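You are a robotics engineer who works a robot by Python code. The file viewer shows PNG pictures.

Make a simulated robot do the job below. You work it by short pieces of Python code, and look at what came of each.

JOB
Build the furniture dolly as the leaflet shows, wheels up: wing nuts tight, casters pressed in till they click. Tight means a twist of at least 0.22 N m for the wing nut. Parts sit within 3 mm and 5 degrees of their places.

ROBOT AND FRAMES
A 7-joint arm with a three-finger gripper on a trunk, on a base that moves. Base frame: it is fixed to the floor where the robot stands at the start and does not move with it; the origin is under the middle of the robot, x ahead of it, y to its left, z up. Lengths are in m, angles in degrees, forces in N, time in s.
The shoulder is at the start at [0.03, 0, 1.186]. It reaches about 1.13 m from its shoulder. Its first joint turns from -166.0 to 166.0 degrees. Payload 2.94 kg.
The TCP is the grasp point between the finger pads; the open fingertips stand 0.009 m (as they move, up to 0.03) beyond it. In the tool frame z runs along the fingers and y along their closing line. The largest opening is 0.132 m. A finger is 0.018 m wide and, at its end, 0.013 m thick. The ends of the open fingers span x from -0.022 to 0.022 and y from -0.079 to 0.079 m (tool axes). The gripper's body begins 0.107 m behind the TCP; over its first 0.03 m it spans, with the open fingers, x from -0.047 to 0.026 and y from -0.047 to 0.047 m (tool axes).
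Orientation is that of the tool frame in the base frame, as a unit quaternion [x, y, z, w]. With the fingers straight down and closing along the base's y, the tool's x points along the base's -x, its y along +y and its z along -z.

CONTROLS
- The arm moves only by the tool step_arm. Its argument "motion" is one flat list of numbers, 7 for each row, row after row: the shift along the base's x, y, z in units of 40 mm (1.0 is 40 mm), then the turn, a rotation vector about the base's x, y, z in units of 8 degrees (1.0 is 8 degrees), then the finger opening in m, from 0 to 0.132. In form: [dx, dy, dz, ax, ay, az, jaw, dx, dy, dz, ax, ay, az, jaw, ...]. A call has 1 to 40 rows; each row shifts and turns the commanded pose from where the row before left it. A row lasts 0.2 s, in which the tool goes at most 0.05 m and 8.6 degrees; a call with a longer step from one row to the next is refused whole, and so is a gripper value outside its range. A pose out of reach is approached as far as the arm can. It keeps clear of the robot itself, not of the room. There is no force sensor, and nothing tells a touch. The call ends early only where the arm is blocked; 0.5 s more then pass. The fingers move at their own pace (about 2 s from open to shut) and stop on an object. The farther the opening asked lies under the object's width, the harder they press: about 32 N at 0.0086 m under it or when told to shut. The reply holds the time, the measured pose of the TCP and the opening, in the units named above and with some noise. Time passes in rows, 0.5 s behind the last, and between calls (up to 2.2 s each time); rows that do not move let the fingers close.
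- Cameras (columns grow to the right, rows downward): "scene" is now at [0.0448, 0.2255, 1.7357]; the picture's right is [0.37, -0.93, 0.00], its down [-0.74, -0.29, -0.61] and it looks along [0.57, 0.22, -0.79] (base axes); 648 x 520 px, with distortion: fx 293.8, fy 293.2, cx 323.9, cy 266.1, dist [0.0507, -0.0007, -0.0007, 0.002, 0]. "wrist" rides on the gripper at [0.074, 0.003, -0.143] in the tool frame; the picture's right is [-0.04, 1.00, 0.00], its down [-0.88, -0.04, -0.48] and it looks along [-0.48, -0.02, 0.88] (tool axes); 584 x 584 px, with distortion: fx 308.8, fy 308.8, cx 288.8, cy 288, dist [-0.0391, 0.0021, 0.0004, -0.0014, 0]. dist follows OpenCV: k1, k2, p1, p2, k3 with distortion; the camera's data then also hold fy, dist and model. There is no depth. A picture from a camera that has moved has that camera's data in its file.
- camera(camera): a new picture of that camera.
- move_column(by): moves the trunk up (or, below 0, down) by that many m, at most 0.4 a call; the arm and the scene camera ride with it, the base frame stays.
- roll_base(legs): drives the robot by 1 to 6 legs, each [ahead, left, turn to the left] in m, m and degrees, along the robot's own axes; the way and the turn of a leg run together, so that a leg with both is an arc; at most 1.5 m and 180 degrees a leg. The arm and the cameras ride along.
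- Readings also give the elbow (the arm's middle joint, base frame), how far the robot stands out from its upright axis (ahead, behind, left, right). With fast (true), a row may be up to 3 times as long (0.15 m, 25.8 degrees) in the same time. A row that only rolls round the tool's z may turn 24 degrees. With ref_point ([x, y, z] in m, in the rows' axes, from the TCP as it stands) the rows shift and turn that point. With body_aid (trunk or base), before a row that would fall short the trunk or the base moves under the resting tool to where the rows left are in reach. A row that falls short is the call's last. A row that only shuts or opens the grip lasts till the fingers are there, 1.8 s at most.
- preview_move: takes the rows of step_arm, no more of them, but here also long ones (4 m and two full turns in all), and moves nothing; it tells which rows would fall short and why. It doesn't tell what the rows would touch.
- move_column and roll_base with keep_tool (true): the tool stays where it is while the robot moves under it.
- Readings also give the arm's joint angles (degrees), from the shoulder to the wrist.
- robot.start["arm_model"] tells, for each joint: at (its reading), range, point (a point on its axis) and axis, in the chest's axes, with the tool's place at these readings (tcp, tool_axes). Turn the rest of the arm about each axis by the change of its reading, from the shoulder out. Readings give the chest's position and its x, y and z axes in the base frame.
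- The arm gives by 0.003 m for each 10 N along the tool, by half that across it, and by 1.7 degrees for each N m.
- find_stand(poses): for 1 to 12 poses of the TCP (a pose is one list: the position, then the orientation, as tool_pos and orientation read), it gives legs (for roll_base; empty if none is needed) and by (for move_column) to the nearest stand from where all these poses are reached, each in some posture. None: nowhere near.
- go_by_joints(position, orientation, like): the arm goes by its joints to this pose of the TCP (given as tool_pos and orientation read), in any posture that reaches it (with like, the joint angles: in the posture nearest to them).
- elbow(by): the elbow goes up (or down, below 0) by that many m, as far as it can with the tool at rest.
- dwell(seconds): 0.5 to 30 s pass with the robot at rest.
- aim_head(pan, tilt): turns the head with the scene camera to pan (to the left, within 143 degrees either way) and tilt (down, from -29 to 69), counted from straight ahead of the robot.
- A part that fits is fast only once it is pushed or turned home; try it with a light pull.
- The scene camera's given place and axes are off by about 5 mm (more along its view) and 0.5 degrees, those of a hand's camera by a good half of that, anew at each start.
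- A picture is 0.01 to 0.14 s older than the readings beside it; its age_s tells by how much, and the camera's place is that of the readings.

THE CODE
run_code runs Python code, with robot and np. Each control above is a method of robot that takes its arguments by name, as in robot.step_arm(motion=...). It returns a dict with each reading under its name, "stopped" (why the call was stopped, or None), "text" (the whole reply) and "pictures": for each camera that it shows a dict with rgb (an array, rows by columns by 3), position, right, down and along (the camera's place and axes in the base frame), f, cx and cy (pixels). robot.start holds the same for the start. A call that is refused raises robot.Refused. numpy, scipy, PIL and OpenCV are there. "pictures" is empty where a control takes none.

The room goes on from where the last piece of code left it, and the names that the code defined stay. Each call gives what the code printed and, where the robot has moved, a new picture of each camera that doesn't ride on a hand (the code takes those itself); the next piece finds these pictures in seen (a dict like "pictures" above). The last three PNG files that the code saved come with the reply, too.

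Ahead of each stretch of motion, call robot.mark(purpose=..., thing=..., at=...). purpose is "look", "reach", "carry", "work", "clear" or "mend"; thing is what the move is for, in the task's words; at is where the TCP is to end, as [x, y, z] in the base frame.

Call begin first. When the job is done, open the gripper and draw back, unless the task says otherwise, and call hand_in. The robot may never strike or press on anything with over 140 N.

Request:
begin()

```text
The code runs in /workdir/runs/start0.
clock: 0.0
tool_pos: [0.2269, 0.4827, 1.169]
orientation: [0.0, 1.0, -0.001, -0.001]
opening: 0.1323
joint angles: [-67.7, 1.8, 21.1, 95.4, 0.0, 61.5, 67.7]
elbow: [0.0838, 0.1229, 1.6009]
trunk travel left (down, up): [-0.25, 0.29]
robot x, y, heading: [0.004, -0.0014, -0.1]
stands out: [0.285, 0.27, 0.571, 0.27]
chest position: [0.0017, 0.0048, 1.1848]
chest axes: [[1.0, 0.0, -0.0018], [0.0, 1.0, -0.0041], [0.0018, 0.0041, 1.0]]
head pan, tilt: [21.6, 52.2]
at 0 s; pictures: scene
```

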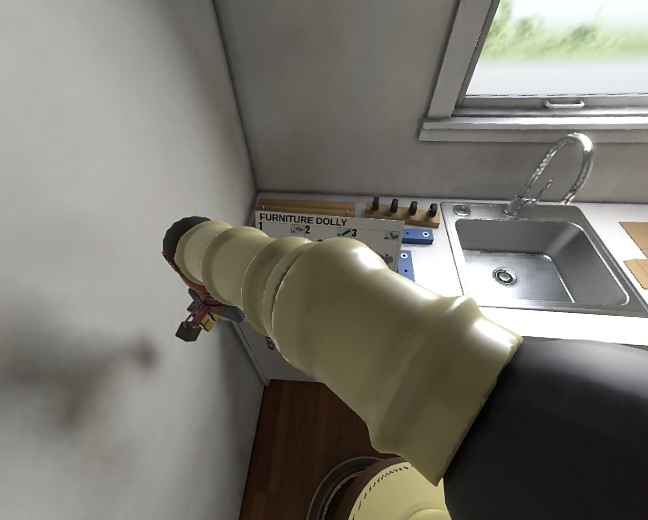

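```python
import json
print({k:(v if k!='pictures' else None) for k,v in robot.start.items()})
from PIL import Image
def save(p,name,scale=1,box=None):
    im=Image.fromarray(np.asarray(p['rgb']).astype(np.uint8))
    if box: im=im.crop(box)
    if scale!=1: im=im.resize((int(im.width*scale),int(im.height*scale)),Image.LANCZOS)
    im.save(name)
r=robot.camera(camera='wrist'); w0=r['pictures']['wrist']
print({k:v for k,v in w0.items() if k!='rgb'})
save(w0,'w0.png',1.5)
r=robot.camera(camera='scene'); s0=r['pictures']['scene']
print({k:v for k,v in s0.items() if k!='rgb'})
save(s0,'s0.png',4,(230,170,470,330))
```

```text
{'stopped': None, 'text': 'clock: 0.0\ntool_pos: [0.2269, 0.4827, 1.169]\norientation: [0.0, 1.0, -0.001, -0.001]\nopening: 0.1323\njoint angles: [-67.7, 1.8, 21.1, 95.4, 0.0, 61.5, 67.7]\nelbow: [0.0838, 0.1229, 1.6009]\ntrunk travel left (down, up): [-0.25, 0.29]\nrobot x, y, heading: [0.004, -0.0014, -0.1]\nstands out: [0.285, 0.27, 0.571, 0.27]\nchest position: [0.0017, 0.0048, 1.1848]\nchest axes: [[1.0, 0.0, -0.0018], [0.0, 1.0, -0.0041], [0.0018, 0.0041, 1.0]]\nhead pan, tilt: [21.6, 52.2]', 'clock': 0.0, 'tool_pos': [0.2269, 0.4827, 1.169], 'orientation': [0.0, 1.0, -0.001, -0.001], 'opening': 0.1323, 'joint angles': [-67.7, 1.8, 21.1, 95.4, 0.0, 61.5, 67.7], 'elbow': [0.0838, 0.1229, 1.6009], 'trunk travel left (down, up)': [-0.25, 0.29], 'robot x, y, heading': [0.004, -0.0014, -0.1], 'stands out': [0.285, 0.27, 0.571, 0.27], 'chest position': [0.0017, 0.0048, 1.1848], 'chest axes': [[1.0, 0.0, -0.0018], [0.0, 1.0, -0.0041], [0.0018, 0.0041, 1.0]], 'head pan, tilt': [21.6, 52.2], 'pictures': None, 'arm_model': {'at': [-67.73, 1.82, 21.1, 95.39, 0.03, 61.51, 67.71], 'range': [[-164.0, 164.0], [-84.0, 118.0], [-26.0, 95.0], [2.0, 147.0], [-164.0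, 164.0], [-115.0, 115.0], [-172.0, 172.0]], 'point': [[0.0282, -0.0041, -0.1769], [0.0279, -0.0048, 0.0011], [0.0301, 0.0008, 0.2246], [0.0773, 0.1161, 0.4149], [0.1289, 0.2421, 0.3895], [0.2228, 0.4713, 0.2574], [0.223, 0.4718, 0.1874]], 'axis': [[0.0018, 0.0041, -1.0], [-0.9254, 0.379, -0.0001], [-0.9254, 0.379, -0.0001], [-0.9254, 0.379, -0.0001], [0.3345, 0.8166, -0.4704], [-0.9253, 0.3792, 0.0003], [0.0026, 0.007, -1.0]], 'slides': [False, False, False, False, False, False, False], 'tcp': [0.2235, 0.4732, -0.0106], 'tool_axes': [[-1.0, -0.0001, -0.0026], [-0.0001, 1.0, 0.007], [0.0026, 0.007, -1.0]]}}
{'position': array([0.1545, 0.4859, 1.3121]), 'right': array([4.300e-02, 9.991e-01, 1.000e-04]), 'down': array([ 0.8787, -0.0378,  0.4759]), 'along': array([ 0.4754, -0.0205, -0.8795]), 'f': 308.8, 'cx': 288.8, 'cy': 288.0, 'fy': 308.8, 'dist': array([-0.0391,  0.0021,  0.0004, -0.0014,  0.    ]), 'model': 'radial', 'age_s': 0.047}
{'position': array([0.0448, 0.2255, 1.7357]), 'right': array([ 0.3686, -0.9296,  0.0031]), 'down': array([-0.7352, -0.2936, -0.6109]), 'along': array([ 0.5688,  0.2229, -0.7917]), 'f': 293.8, 'cx': 323.9, 'cy': 266.1, 'fy': 293.2, 'dist': array([ 0.0507, -0.0007, -0.0007,  0.002 ,  0.    ]), 'model': 'radial', 'age_s': 0.042}
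at 0 s; pictures: w0.png, s0.png
```

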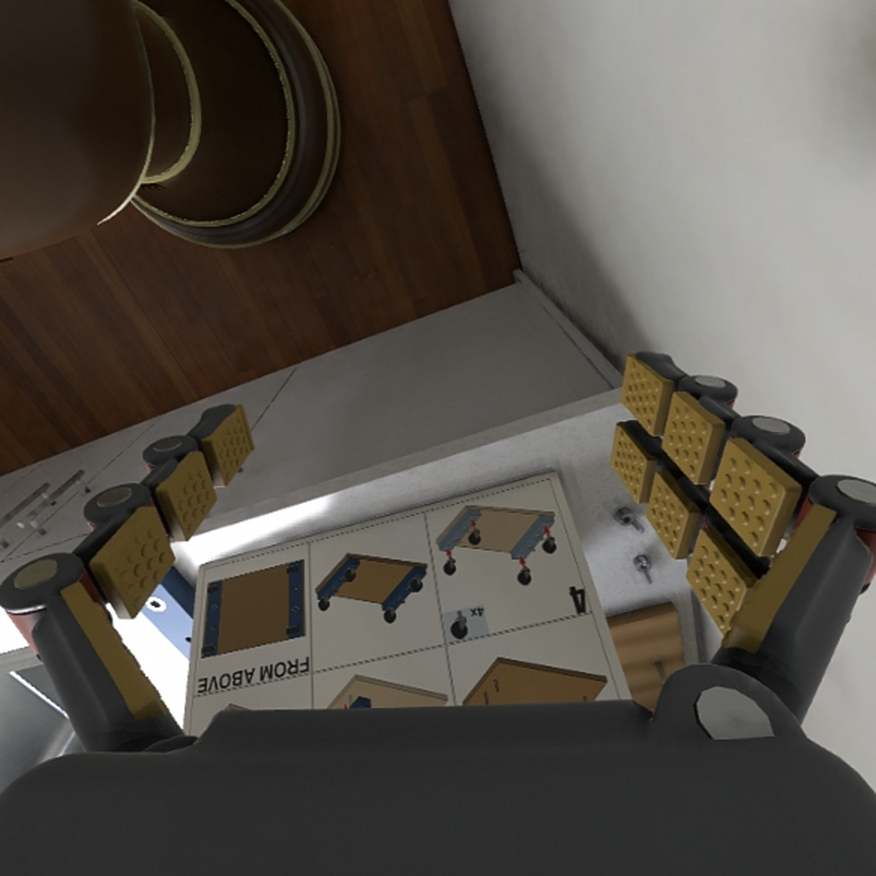

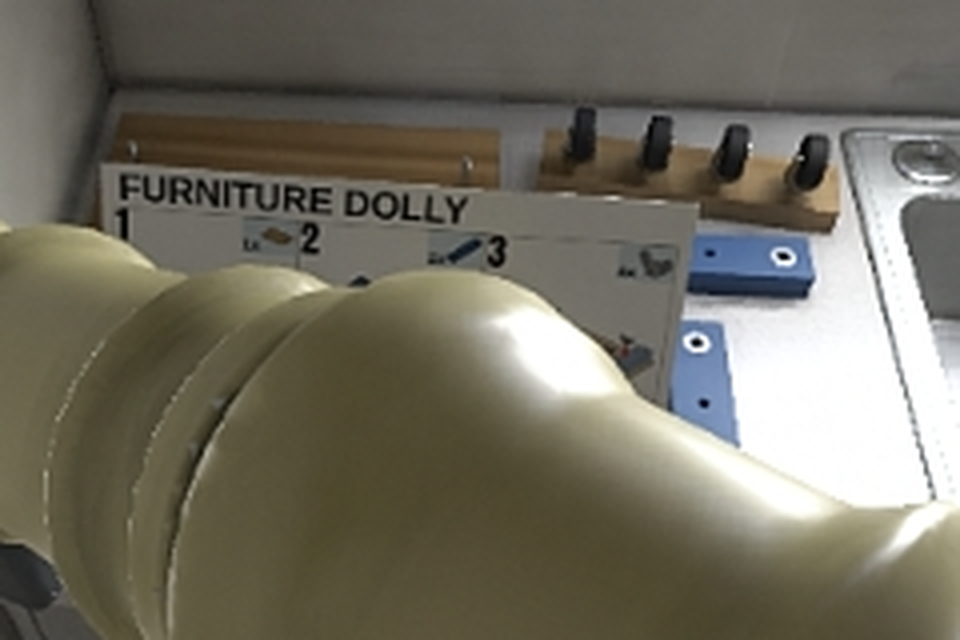

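```python
import cv2
from scipy.spatial.transform import Rotation as Rot
def Kof(p): return np.array([[p['f'],0,p['cx']],[0,p.get('fy',p['f']),p['cy']],[0,0,1.]])
def Rof(p): return np.array([p['right'],p['down'],p['along']],float)
def ray(p,uv):
    x=cv2.undistortPoints(np.array([[uv]],float),Kof(p),np.array(p['dist'],float)).ravel()
    d=Rof(p).T@np.array([x[0],x[1],1]); return np.array(p['position'],float),d/np.linalg.norm(d)
def onz(p,uv,z):
    o,d=ray(p,uv); return o+d*(z-o[2])/d[2]
def proj(p,X):
    X=np.atleast_2d(np.array(X,float)); Xc=(X-np.array(p['position']))@Rof(p).T
    uv,_=cv2.projectPoints(Xc,np.zeros(3),np.zeros(3),Kof(p),np.array(p['dist'],float))
    return uv.reshape(-1,2)
def tri(*obs):
    A=np.zeros((3,3));b=np.zeros(3);rs=[]
    for p,uv in obs:
        o,d=ray(p,uv);M=np.eye(3)-np.outer(d,d);A+=M;b+=M@o;rs.append((o,M))
    X=np.linalg.solve(A,b);return X,[round(float(np.linalg.norm(M@(X-o))),4) for o,M in rs]
np.set_printoptions(precision=4,suppress=True,linewidth=150)
im=Image.fromarray(w0['rgb']).crop((60,240,520,500)).rotate(180).resize((1380,780),Image.LANCZOS);im.save('a.png')
save(s0,'b.png',2)
for uv in [(258,193),(441,196),(648,203),(440,297),(648,345),(265,385)]:
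    print(uv,onz(s0,uv,0.9),onz(s0,uv,0))
print(onz(w0,(346,183),0))
```

```text
(258, 193) [0.9168 0.8819 0.9   ] [1.856  1.5887 0.    ]
(441, 196) [1.192  0.1307 0.9   ] [2.4275 0.0285 0.    ]
(648, 203) [ 1.4275 -0.6328  0.9   ] [ 2.9167 -1.5571  0.    ]
(440, 297) [0.6671 0.0579 0.9   ] [ 1.3372 -0.1225  0.    ]
(648, 345) [ 0.7214 -0.4974  0.9   ] [ 1.4501 -1.2759  0.    ]
(265, 385) [0.2056 0.4589 0.9   ] [0.3788 0.7103 0.    ]
[0.3843 0.7112 0.    ]
at 0 s; pictures: a.png, b.png
```

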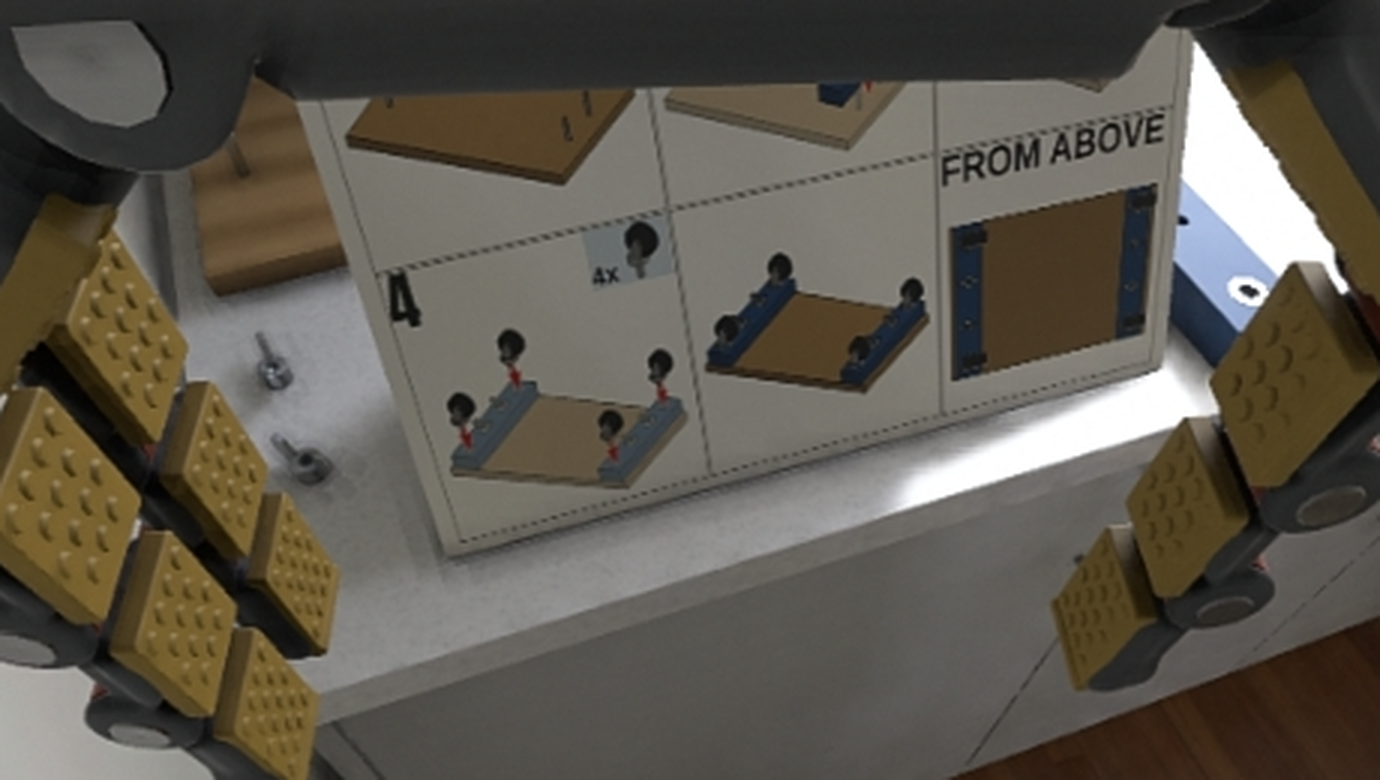

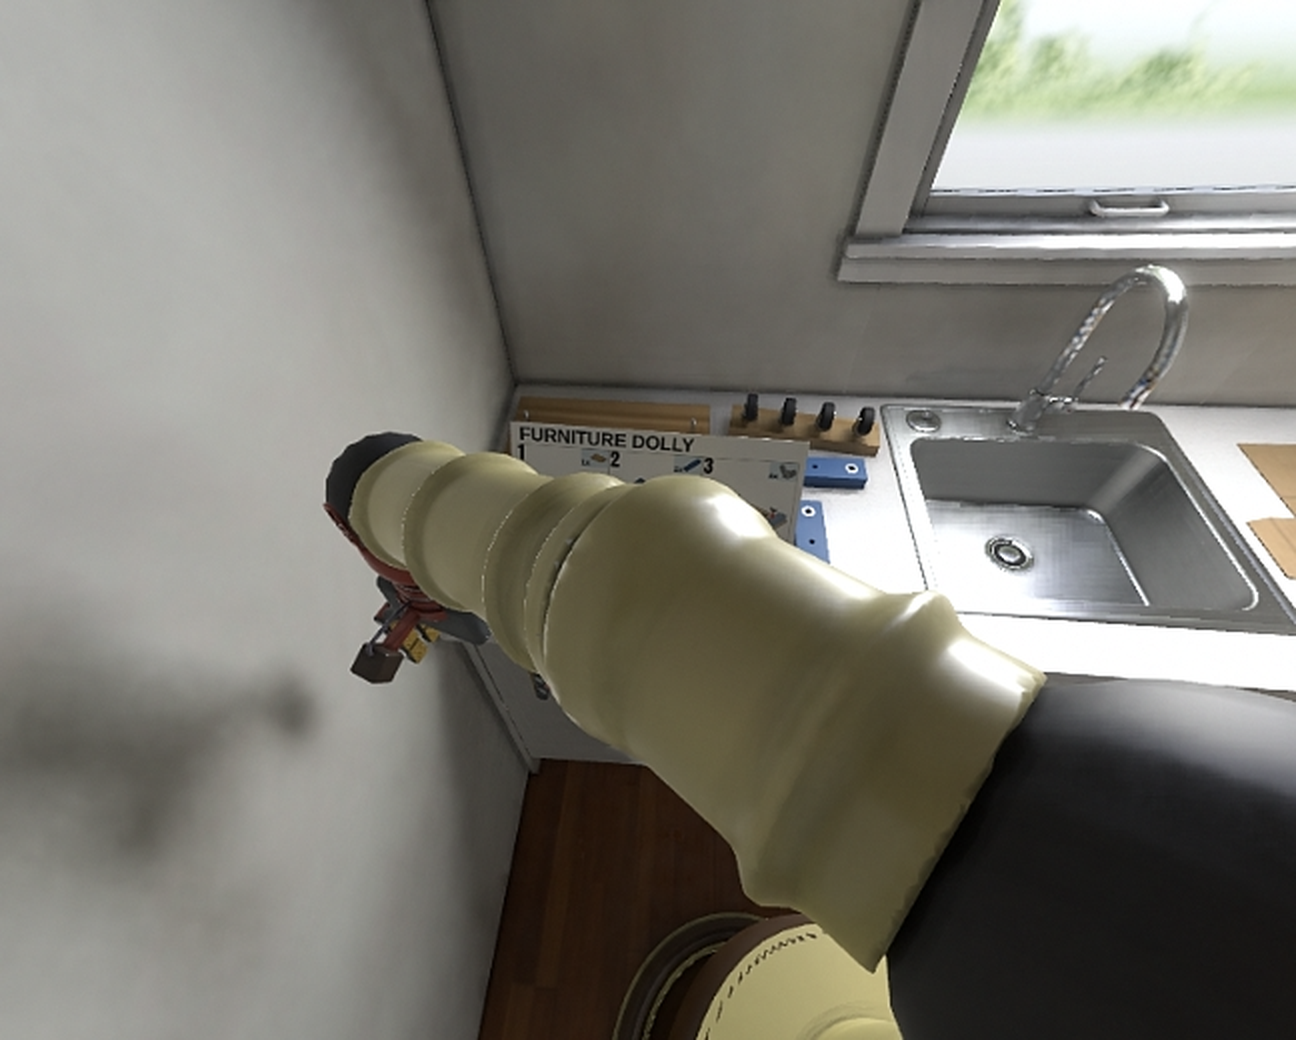

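```python
def a2w(x,y): return (520-x/3-0.5,500-y/3-0.5)
TH=np.radians(20.1)
def Rz(a): return Rot.from_euler('z',a).as_matrix()
def room(X): return np.array(X)@Rz(TH)
def base(X): return Rz(TH)@np.array(X,float)
for z in (0.8,0.85,0.9,0.95):
    print(z,[room(onz(s0,uv,z)) for uv in [(525,339),(647,346)]],[room(onz(w0,a2w(*uv),z)) for uv in [(325,693),(1170,432)]])
    print('   leaf',[room(onz(w0,a2w(*uv),z)) for uv in [(445,555),(1160,368)]])
for z in (1.0,1.05,1.1,1.15,1.2):
    print(z,[room(onz(s0,uv,z)) for uv in [(255.5,211),(404.5,220.5)]])
```

```text
0.8 [array([ 0.5554, -0.4589,  0.8   ]), array([ 0.5493, -0.8191,  0.8   ])] [array([0.6166, 0.5202, 0.8   ]), array([ 0.589 , -0.0849,  0.8   ])]
   leaf [array([0.6859, 0.425 , 0.8   ]), array([ 0.6436, -0.1166,  0.8   ])]
0.85 [array([ 0.5321, -0.4239,  0.85  ]), array([ 0.5263, -0.7648,  0.85  ])] [array([0.5868, 0.5088, 0.85  ]), array([ 0.562 , -0.0373,  0.85  ])]
   leaf [array([0.6494, 0.4229, 0.85  ]), array([ 0.6112, -0.0658,  0.85  ])]
0.9 [array([ 0.5088, -0.3889,  0.9   ]), array([ 0.5034, -0.7106,  0.9   ])] [array([0.5571, 0.4973, 0.9   ]), array([0.5349, 0.0104, 0.9   ])]
   leaf [array([0.6129, 0.4207, 0.9   ]), array([ 0.5789, -0.0151,  0.9   ])]
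0.95 [array([ 0.4855, -0.3539,  0.95  ]), array([ 0.4804, -0.6563,  0.95  ])] [array([0.5274, 0.4859, 0.95  ]), array([0.5079, 0.058 , 0.95  ])]
   leaf [array([0.5764, 0.4186, 0.95  ]), array([0.5465, 0.0357, 0.95  ])]
1.0 [array([0.9362, 0.4678, 1.    ]), array([ 0.9015, -0.0729,  1.    ])]
1.05 [array([0.8807, 0.4494, 1.05  ]), array([ 0.8484, -0.0546,  1.05  ])]
1.1 [array([0.8252, 0.4309, 1.1   ]), array([ 0.7952, -0.0363,  1.1   ])]
1.15 [array([0.7697, 0.4125, 1.15  ]), array([ 0.7421, -0.018 ,  1.15  ])]
1.2 [array([0.7142, 0.394 , 1.2   ]), array([0.689 , 0.0003, 1.2   ])]
at 0 s; pictures: none, as the robot has not moved
```

```python
TH=np.radians(19.0)
R0=Rot.from_quat([0,1,0,0])
def ori(yaw,tilt=0,tdir=0):
    # yaw in room frame; tilt: fingers lean toward room heading tdir
    Rr=Rot.from_euler('z',TH+np.radians(yaw))*R0
    a=TH+np.radians(tdir); ax=np.array([np.sin(a),-np.cos(a),0])
    return Rot.from_rotvec(ax*np.radians(tilt))*Rr
class S: pass
st=S(); st.p=np.array(robot.start['tool_pos']); st.R=Rot.from_quat(robot.start['orientation']); st.j=0.132; st.r=robot.start
def sync(r):
    st.p=np.array(r['tool_pos']); st.R=Rot.from_quat(r['orientation']); st.r=r
def mkrows(wps,v=0.04,w=7.5,ease=True):
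    # wps: list of (pos base, Rot, jaw); piecewise-linear path with eased ends
    P=[st.p]+[np.array(x[0],float) for x in wps]; Rs=[st.R]+[x[1] for x in wps]; J=[st.j]+[x[2] for x in wps]
    vs=[x[3] if len(x)>3 else v for x in wps]
    d=[]
    for i in range(len(wps)):
        rv=(Rs[i+1]*Rs[i].inv()).as_rotvec(); ang=np.degrees(np.linalg.norm(rv))
        d.append(max(np.linalg.norm(P[i+1]-P[i])/vs[i],ang/w,1e-6))
    T=sum(d); c=np.r_[0,np.cumsum(d)]
    n=max(1,int(np.ceil(T+(1.2 if ease and T>2 else 0)-1e-6)))
    wt=np.ones(n)
    if ease and T>2: wt[0]=0.45;wt[-1]=0.35
    s=np.cumsum(wt)/wt.sum()*T
    rows=[];p0=st.p;Rp=st.R
    for t in s:
        i=min(np.searchsorted(c,t-1e-9,side='left')-1,len(d)-1); i=max(i,0); f=min(1,(t-c[i])/d[i])
        p=P[i]+(P[i+1]-P[i])*f; R=Rot.from_rotvec((Rs[i+1]*Rs[i].inv()).as_rotvec()*f)*Rs[i]
        rows.append(list((p-p0)/0.04)+list(np.degrees((R*Rp.inv()).as_rotvec())/8)+[J[i+1]]); p0=p;Rp=R
    return rows
def flat(rows): return [float(x) for r in rows for x in r]
def report(r):
    p=np.array(r['tool_pos']);R=Rot.from_quat(r['orientation'])
    print('t',r['clock'],'room',room(p),'err mm',np.round(room(p-st.p)*1000,1),'rot err',np.round(room(np.degrees((R*st.R.inv()).as_rotvec())),2),'open',r['opening'],'q',r['joint angles'],'stop',r['stopped'])
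def runrows(rows,quiet=False,**kw):
    for k in range(0,len(rows),40):
        ch=rows[k:k+40]
        r=robot.step_arm(motion=flat(ch),**kw)
        for x in ch:
            st.p=st.p+np.array(x[:3])*0.04; st.R=Rot.from_rotvec(np.radians(np.array(x[3:6])*8))*st.R; st.j=x[6]
        st.r=r
        if not quiet or r['stopped']: report(r)
        if r['stopped']:
            print(r['text']); sync(r); break
    return r
def go(wps,v=0.04,w=7.5,extra=0,**kw):
    rows=mkrows(wps,v,w); rows+= [[0]*6+[rows[-1][6]]]*extra
    return runrows(rows,**kw)
def pv(wps,v=0.04,w=7.5):
    r=robot.preview_move(motion=flat(mkrows(wps,v,w)[:40])); print(r['text']); return r
def cam(n):
    return robot.camera(camera=n)['pictures'][n]
tgt=base([0.48,0.14,1.27])
pv([(tgt,ori(5,12,5),0.132)])
robot.mark(purpose='look',thing='leaflet',at=list(map(float,tgt)))
r=go([(tgt,ori(5,12,5),0.132)])
print(r['text'], r['pictures'].keys())
w1=cam('wrist')
Image.fromarray(w1['rgb']).rotate(180).resize((1460,1460),Image.LANCZOS).save('a.png')
```

```text
every row is in reach
t 2.4 room [0.4819 0.1407 1.2687] err mm [ 1.9  0.7 -1.3] rot err [0.03 0.03 0.02] open 0.1323 q [-38.7, -12.8, 18.1, 102.9, -3.4, 60.0, 16.0] stop None
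clock: 2.4
tool_pos: [0.4098, 0.2899, 1.2687]
orientation: [-0.207, 0.973, 0.022, 0.102]
opening: 0.1323
joint angles: [-38.7, -12.8, 18.1, 102.9, -3.4, 60.0, 16.0]
elbow: [0.0399, 0.0074, 1.6228]
joints allow a turn about the tool's z of: [150.0, -180.0]
trunk travel left (down, up): [-0.25, 0.29]
robot x, y, heading: [0.004, -0.0014, -0.1]
stands out: [0.452, 0.27, 0.372, 0.27]
chest position: [0.0029, 0.0023, 1.1842]
chest axes: [[1.0, 0.0, -0.0023], [0.0, 1.0, -0.0026], [0.0023, 0.0026, 1.0]]
head pan, tilt: [21.6, 52.2] dict_keys([])
at 2 s; pictures: scene, a.png
```

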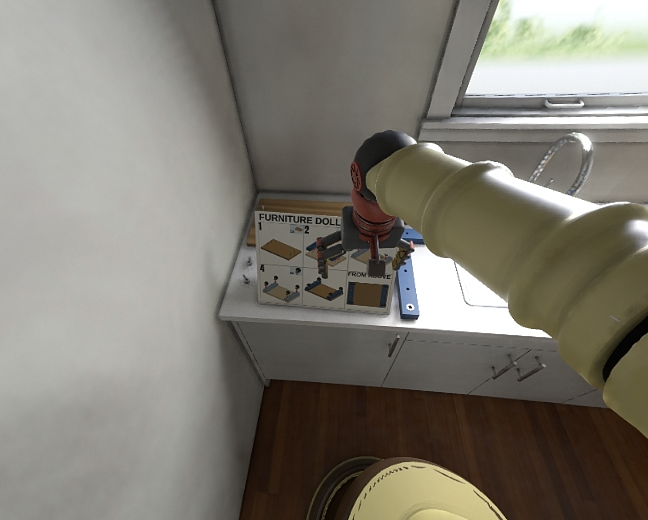

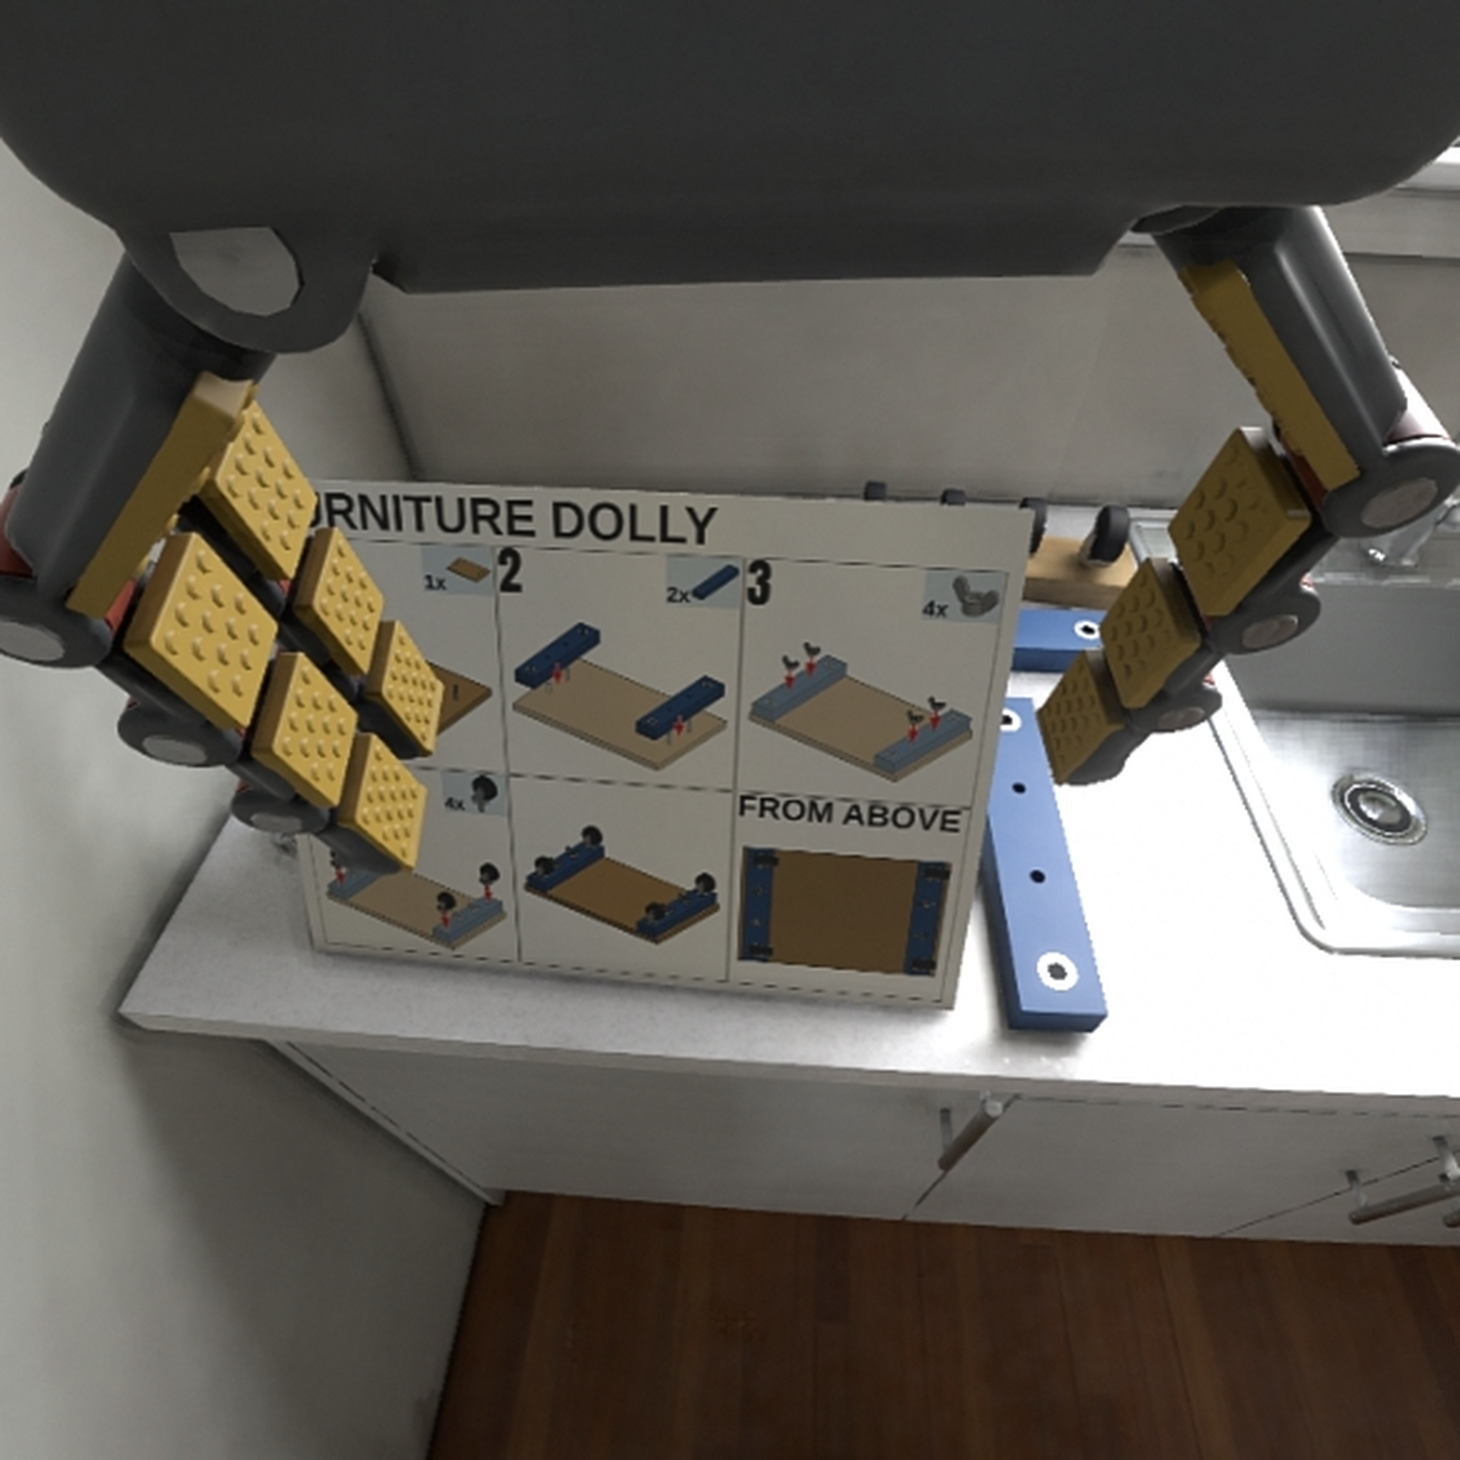

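```python
s1=cam('scene')
Image.fromarray(w1['rgb']).rotate(180).crop((160,190,420,410)).resize((1560,1320),Image.BICUBIC).save('a.png')
save(s1,'b.png',6,(210,185,450,335))
```

```text
at 2 s; pictures: a.png, b.png
```

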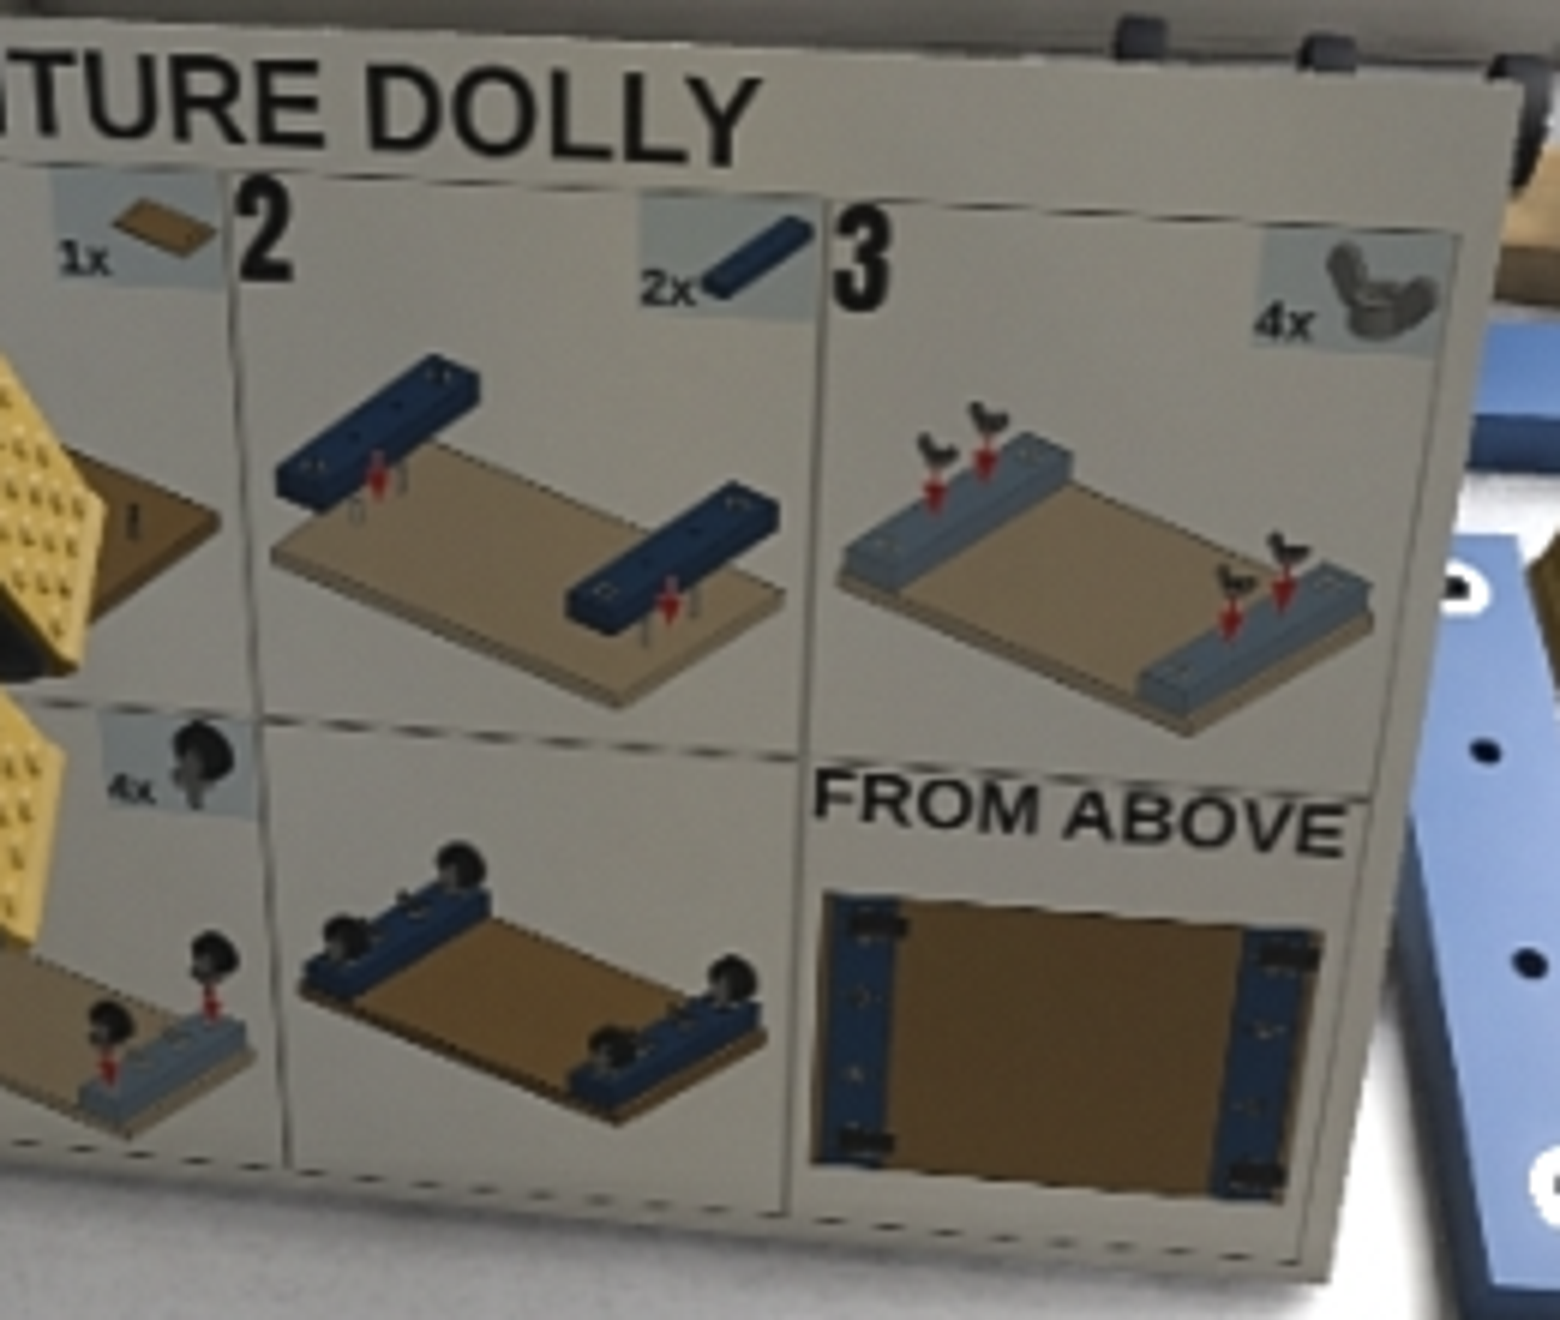

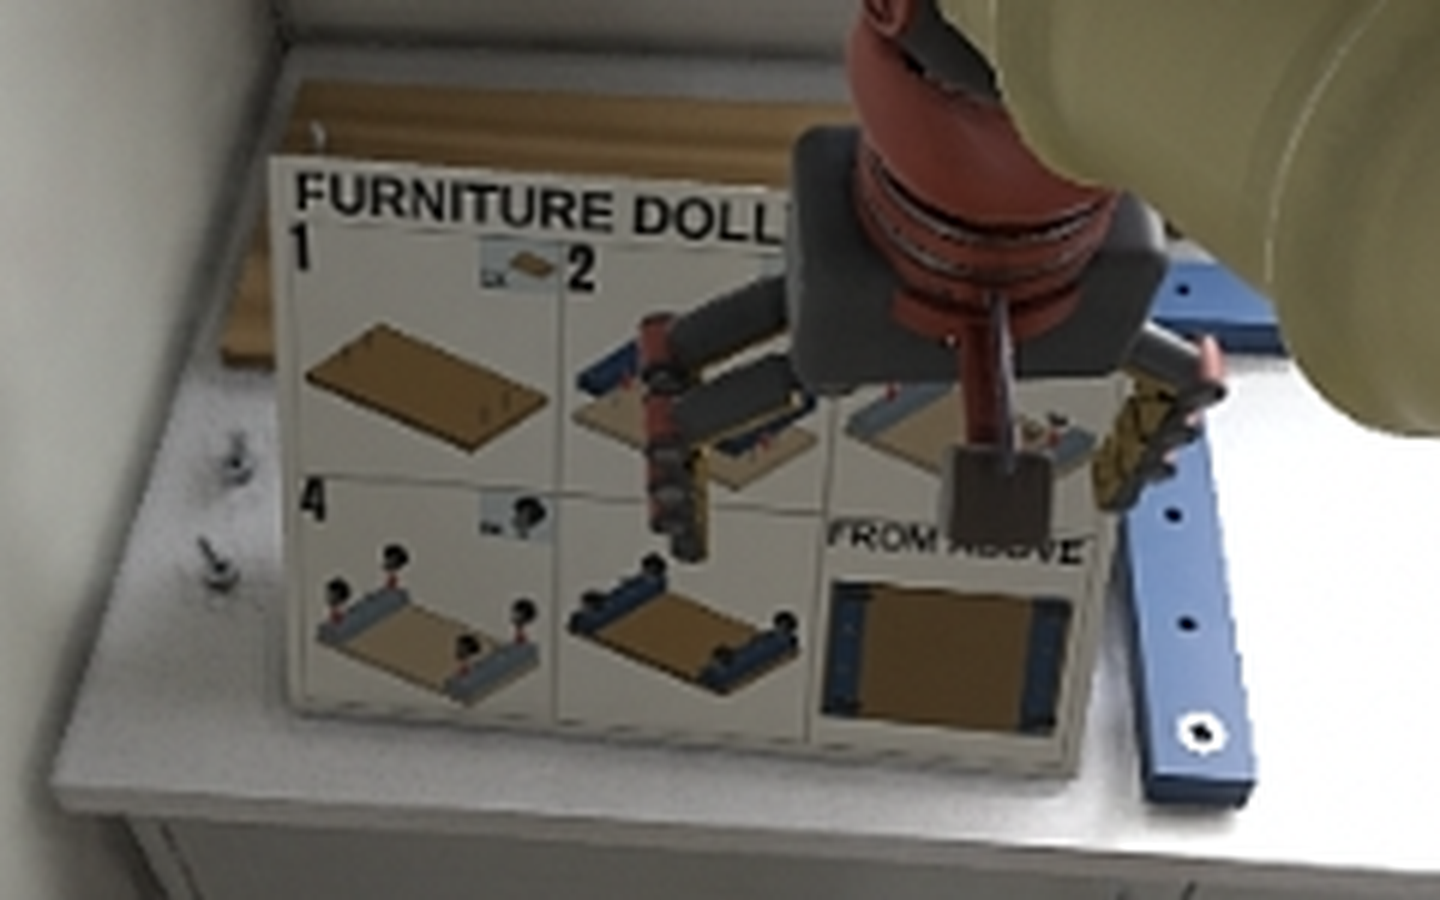

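```python
def f1(x,y): return (584-x/2.5-0.5,584-y/2.5-0.5)
def fs(x,y): return (210+x/6-0.5,185+y/6-0.5)
def T(name,*o):
    X,e=tri(*o); print(name,room(X),e); return X
T('leafBL',(w0,a2w(445,555)),(w1,f1(314,950)),(s1,fs(288,712)))
T('leafBR',(w0,a2w(1160,368)),(w1,f1(953,1008)),(s1,fs(1076,776)))
T('leafTR',(w1,f1(1033,510)),(s0,(404.3,220.3)))
T('sock',(w0,a2w(1247,291)),(w1,f1(1056,971)),(s1,fs(1201,733)))
T('hole',(w0,a2w(1183,220)),(w1,f1(1037,877)),(s1,fs(1187,624)))
T('hole2',(w1,f1(1019,788)),(s1,fs(1172,515)))
T('sock2',(w1,f1(1008,720)),(s0,(230+696/4-.5,170+342/4-.5)))
T('railB sock',(w1,f1(1087,630)),(s0,(230+783/4-.5,170+256/4-.5)))
T('corner',(w1,f1(120,1012)),(s1,fs(52,785)))
T('nut1',(w0,a2w(312,466)),(s1,fs(220,577)))
T('nut2',(w0,a2w(274,373)),(s1,fs(237,465)))
T('boardFL',(w0,a2w(210,277)),(s1,fs(220,350)))
T('caster4 top',(w1,f1(1114,512)),(s0,(230+815/4-.5,170+140/4-.5)))
for z in (1.1,1.13,1.16): print(room(onz(s1,fs(272,156),z)))
```

```text
leafBL [0.5852 0.4293 0.9226] [0.0031, 0.0015, 0.0019]
leafBR [0.5675 0.0127 0.917 ] [0.0005, 0.0015, 0.0011]
leafTR [0.7126 0.0064 1.1784] [0.0001, 0.0001]
sock [ 0.5831 -0.0475  0.9414] [0.0011, 0.0013, 0.0002]
hole [ 0.6482 -0.0485  0.9429] [0.0004, 0.0011, 0.0008]
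hole2 [ 0.7103 -0.0447  0.9576] [0.0005, 0.0005]
sock2 [ 0.7678 -0.0445  0.9662] [0.0015, 0.0015]
railB sock [ 0.9019 -0.1456  0.9378] [0.0006, 0.0006]
corner [0.5349 0.5392 0.9235] [0.0006, 0.0006]
nut1 [0.6713 0.4835 0.9203] [0.0013, 0.0013]
nut2 [0.7599 0.4942 0.9096] [0.0014, 0.0014]
boardFL [0.8328 0.515  0.9296] [0.0008, 0.0008]
caster4 top [ 0.9963 -0.1738  0.9967] [0.0009, 0.0009]
[0.8198 0.4478 1.1   ]
[0.7866 0.4359 1.13  ]
[0.7534 0.424  1.16  ]
at 2 s; pictures: none, as the robot has not moved
```

```python
T('seam bottom',(w1,f1(905,1220)),(s1,(382,386)))
T('door corner',(w1,f1(500,1195)),(s1,(268,380)))
T('handle top',(w1,f1(993,1105)),(s1,(398,337)))
T('handle bot',(w1,f1(945,1166)),(s1,(390,355)))
for uv in [(120,1012),(700,1052),(1000,1073),(1450,1099)]: print(room(onz(w1,f1(*uv),0.917)))
for uv in [(258,193),(441,196),(648,203),(219,316),(420,328),(540,337)]: print(room(onz(s1,uv,0.917)))
for uv in [(265,388),(240,518)]: print('floor',room(onz(s1,uv,0.0)))
for uv in [(485,1208),(428,1455)]: print('floor',room(onz(w1,f1(*uv),0.0)))
print([room(onz(s0,(230+x/4-.5,170+y/4-.5),0.935)) for x,y in [(122,113),(499,130)]])
print([room(onz(s0,(230+x/4-.5,170+y/4-.5),0.975)) for x,y in [(133,143),(467,158)]])
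print([room(onz(s0,(230+x/4-.5,170+y/4-.5),0.945)) for x,y in [(545,130),(838,160),(836,212),(540,165)]])
save(s1,'b.png',3,(200,300,648,520))
```

```text
seam bottom [ 0.5495 -0.0675  0.2304] [0.0024, 0.0024]
door corner [0.5688 0.5002 0.1528] [0.007, 0.007]
handle top [ 0.5324 -0.0283  0.8313] [0.0003, 0.0003]
handle bot [ 0.5183 -0.0203  0.7092] [0.0019, 0.0019]
[0.5365 0.5443 0.917 ]
[0.5327 0.1683 0.917 ]
[ 0.5273 -0.0109  0.917 ]
[ 0.5183 -0.2762  0.917 ]
[1.134  0.5274 0.917 ]
[ 1.1478 -0.2564  0.917 ]
[ 1.121  -1.0367  0.917 ]
[0.5367 0.5391 0.917 ]
[ 0.5254 -0.0756  0.917 ]
[ 0.5168 -0.4123  0.917 ]
floor [0.5738 0.5456 0.    ]
floor [0.0377 0.5603 0.    ]
floor [0.568  0.5582 0.    ]
floor [0.2656 0.5656 0.    ]
[array([1.0804, 0.5074, 0.935 ]), array([1.0733, 0.115 , 0.935 ])]
[array([0.9887, 0.4736, 0.975 ]), array([0.9834, 0.1504, 0.975 ])]
[array([1.0634, 0.0693, 0.945 ]), array([ 1.0297, -0.2164,  0.945 ]), array([ 0.9558, -0.201 ,  0.945 ]), array([1.0105, 0.0763, 0.945 ])]
at 2 s; pictures: b.png
```

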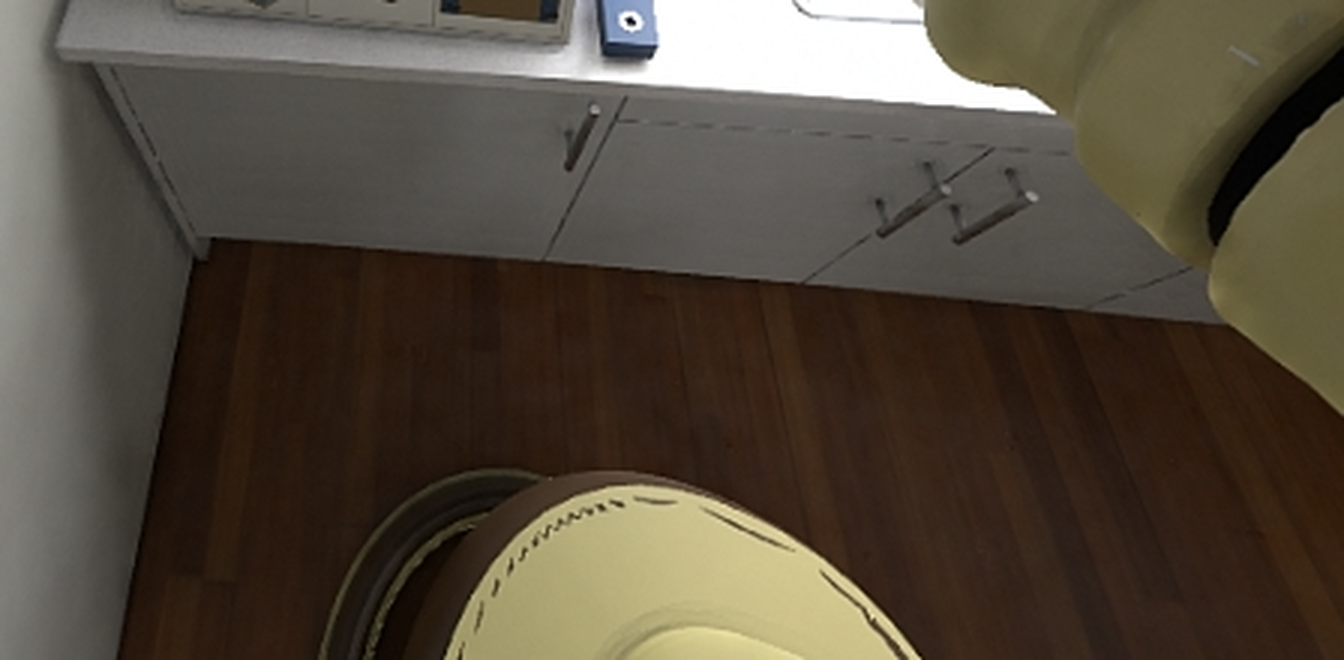

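```python
TH=np.radians(17.6)
d=base([0.24,0.21,0])
robot.mark(purpose='reach',thing='rail',at=[float(x) for x in st.p+d+[0,0,0.15]])
r=robot.move_column(by=0.15); print(r['text'])
r=robot.roll_base(legs=[[float(d[0]),float(d[1]),0]]); print(r['text']); sync(r)
print(room(st.p))
w2=cam('wrist'); s2=cam('scene')
def rot(p,name='a.png',scale=2.5,box=None):
    im=Image.fromarray(p['rgb']).rotate(180)
    if box: im=im.crop(box)
    im.resize((int(im.width*scale),int(im.height*scale)),Image.BICUBIC).save(name)
rot(w2)
```

```text
clock: 4.8
tool_pos: [0.4116, 0.2869, 1.4184]
orientation: [-0.206, 0.973, 0.022, 0.102]
opening: 0.1323
joint angles: [-38.6, -12.8, 17.8, 103.2, -3.4, 59.8, 16.0]
elbow: [0.0399, 0.0082, 1.7716]
trunk travel left (down, up): [-0.4, 0.14]
robot x, y, heading: [0.004, -0.0014, -0.1]
stands out: [0.452, 0.27, 0.371, 0.27]
chest position: [0.0035, 0.0026, 1.3353]
chest axes: [[1.0, 0.0, -0.0023], [0.0, 1.0, -0.0024], [0.0023, 0.0024, 1.0]]
head pan, tilt: [21.6, 52.2]
clock: 7.0
tool_pos: [0.5732, 0.5538, 1.4199]
orientation: [-0.207, 0.973, 0.025, 0.104]
opening: 0.1323
joint angles: [-38.6, -13.2, 17.8, 103.5, -3.3, 59.9, 15.9]
elbow: [0.2028, 0.2763, 1.7711]
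trunk travel left (down, up): [-0.399, 0.141]
robot x, y, heading: [0.1627, 0.2711, -0.0]
stands out: [0.449, 0.27, 0.367, 0.27]
chest position: [0.1669, 0.272, 1.3346]
chest axes: [[1.0, 0.0, -0.0013], [0.0, 1.0, -0.001], [0.0013, 0.001, 1.0]]
head pan, tilt: [21.6, 52.2]
[0.7138 0.3546 1.4199]
at 7 s; pictures: scene, a.png
```

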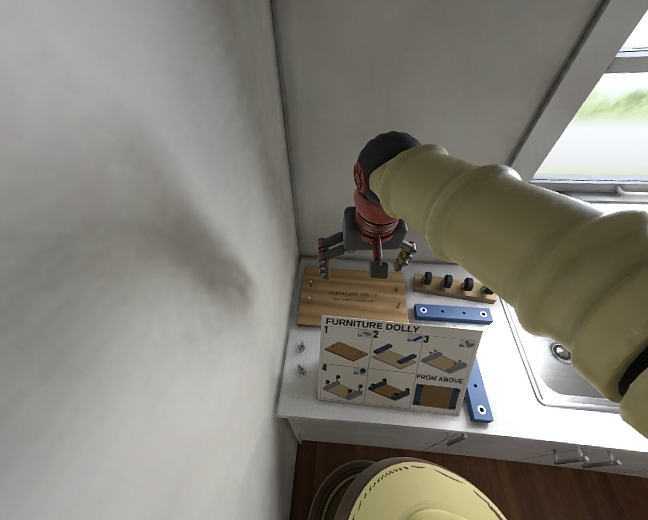

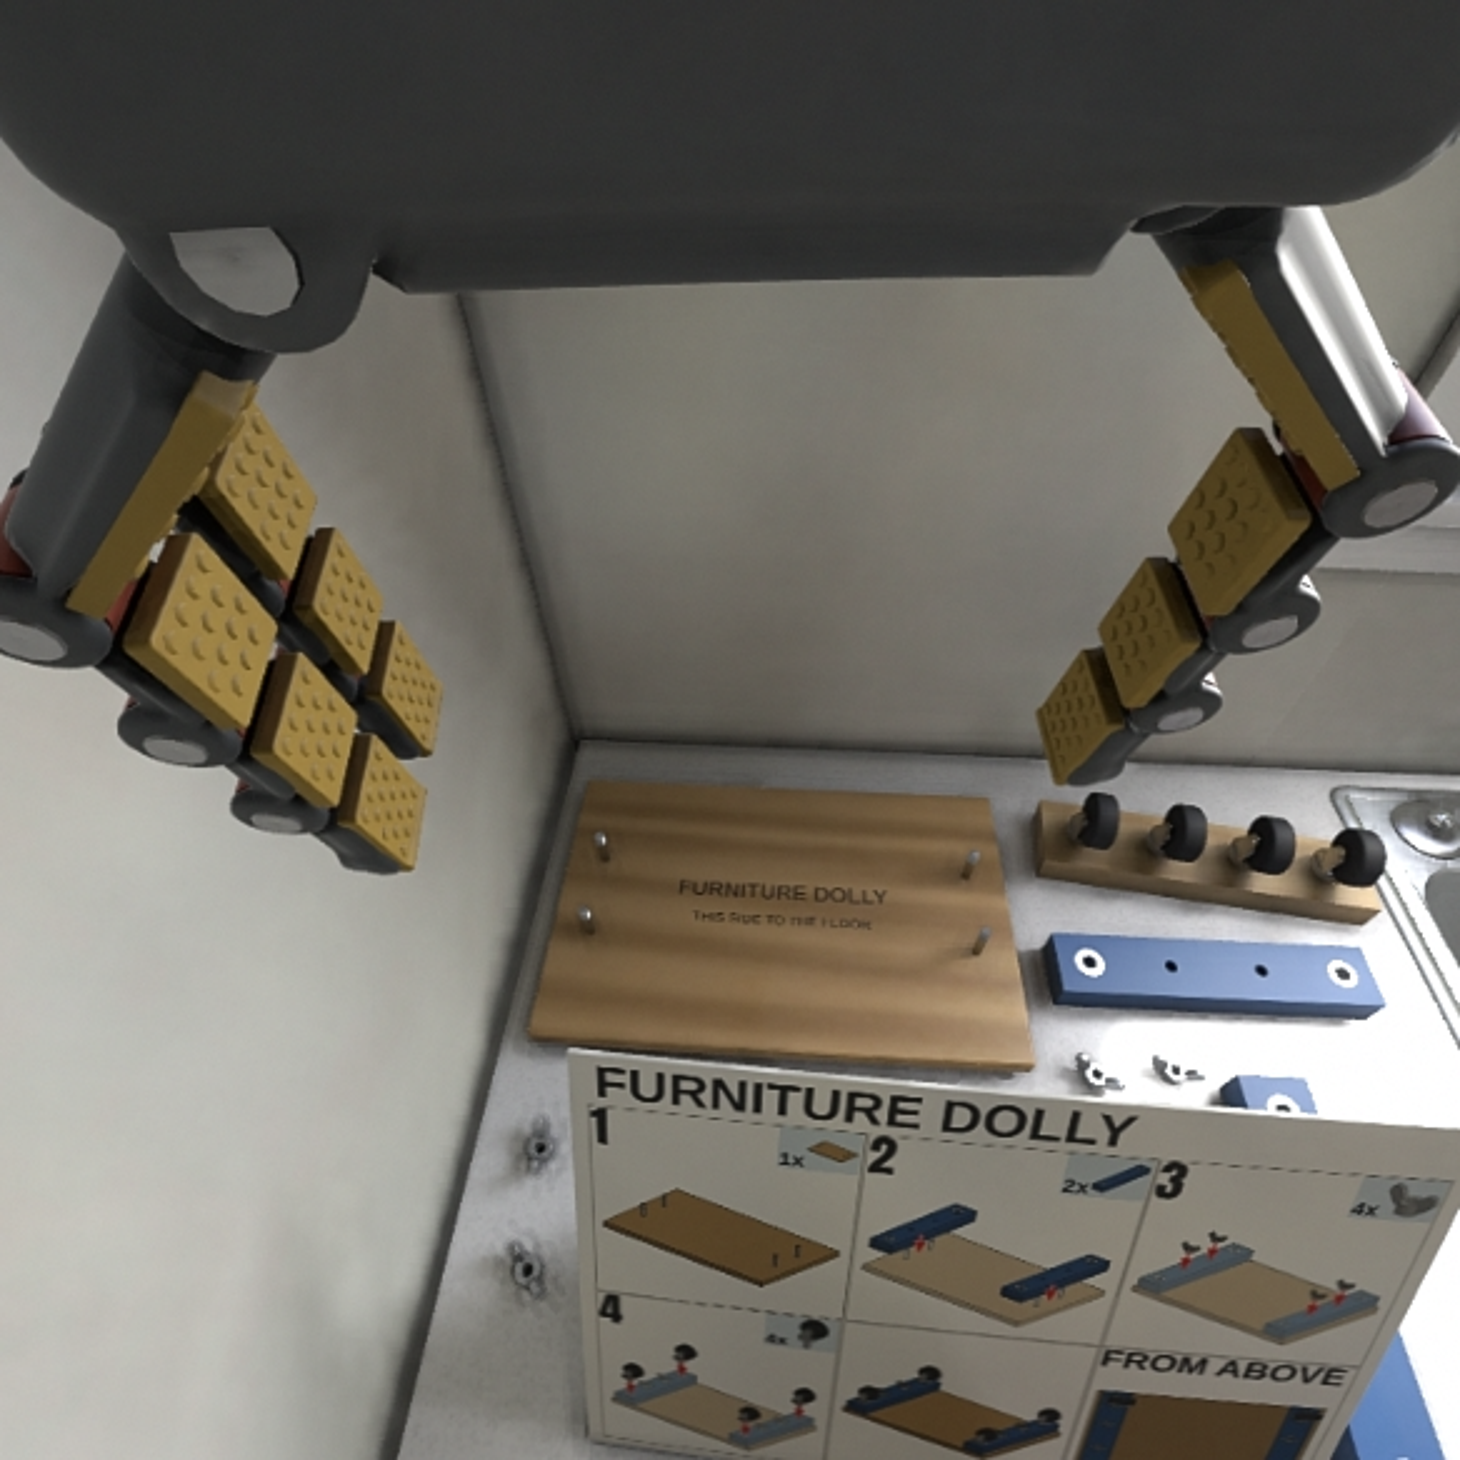

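```python
rot(w2,'a.png',7,(390,300,584,460))
rot(w2,'b.png',7,(170,280,400,540))
save(s2,'c.png',6,(270,200,520,430))
def f2(x,y): return f1(x,y)
Z=0.917
for n,uv,z in [('bFL',(530,1028),Z+.015),('bFR',(1034,1064),Z+.015),('bBL',(587,781),Z+.015),('bBR',(989,798),Z+.015),
 ('sLf',(604,860),Z+.015),('sLn',(588,935),Z+.015),('sRf',(968,878),Z+.015),('sRn',(978,953),Z+.015),
 ('B1',(1090,962),Z+.025),('B2',(1171,966),Z+.025),('B3',(1261,970),Z+.025),('B4',(1342,973),Z+.025),('A4',(1283,1110),Z+.025),
 ('n1',(526,1270),Z+.01),('n2',(540,1147),Z+.01),('n3',(1098,1074),Z+.01),('n4',(1175,1072),Z+.01),
 ('corner',(578,740),Z),('edge',(400,1455),Z),('edge',(490,1075),Z),('back',(1330,772),Z)]:
    print(n,room(onz(w2,f2(*uv),z)))
T('leafTL',(w2,f2(569,1049)),(s1,fs(272,156)),(s2,(321.3,316)))
T('leafBL',(w0,a2w(445,555)),(w1,f1(314,950)),(s1,fs(288,712)),(w2,f2(585,1456)))
T('leafTR',(w1,f1(1033,510)),(s0,(404.3,220.3)),(s2,(483,330.5)))
```

```text
bFL [0.8224 0.5377 0.932 ]
bFR [0.82   0.1416 0.932 ]
bBL [1.0722 0.5402 0.932 ]
bBR [1.0749 0.1416 0.932 ]
sLf [0.9817 0.5063 0.932 ]
sLn [0.9059 0.5066 0.932 ]
sRf [0.9832 0.173  0.932 ]
sRn [0.9103 0.1733 0.932 ]
B1 [0.9026 0.0846 0.942 ]
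B2 [0.9025 0.0183 0.942 ]
B3 [ 0.9027 -0.0555  0.942 ]
B4 [ 0.9031 -0.1224  0.942 ]
A4 [ 0.792  -0.0333  0.942 ]
n1 [0.6607 0.5032 0.927 ]
n2 [0.7375 0.511  0.927 ]
n3 [0.8167 0.0918 0.927 ]
n4 [0.8212 0.0316 0.927 ]
corner [1.138  0.5657 0.917 ]
edge [0.558  0.5614 0.917 ]
edge [0.7881 0.5653 0.917 ]
back [ 1.1399 -0.2244  0.917 ]
leafTL [0.7307 0.4397 1.1706] [0.0028, 0.002, 0.0017]
leafBL [0.571  0.4428 0.9275] [0.0032, 0.0027, 0.0025, 0.0035]
leafTR [0.7152 0.0226 1.1765] [0.0001, 0.0008, 0.0008]
at 7 s; pictures: a.png, b.png, c.png
```

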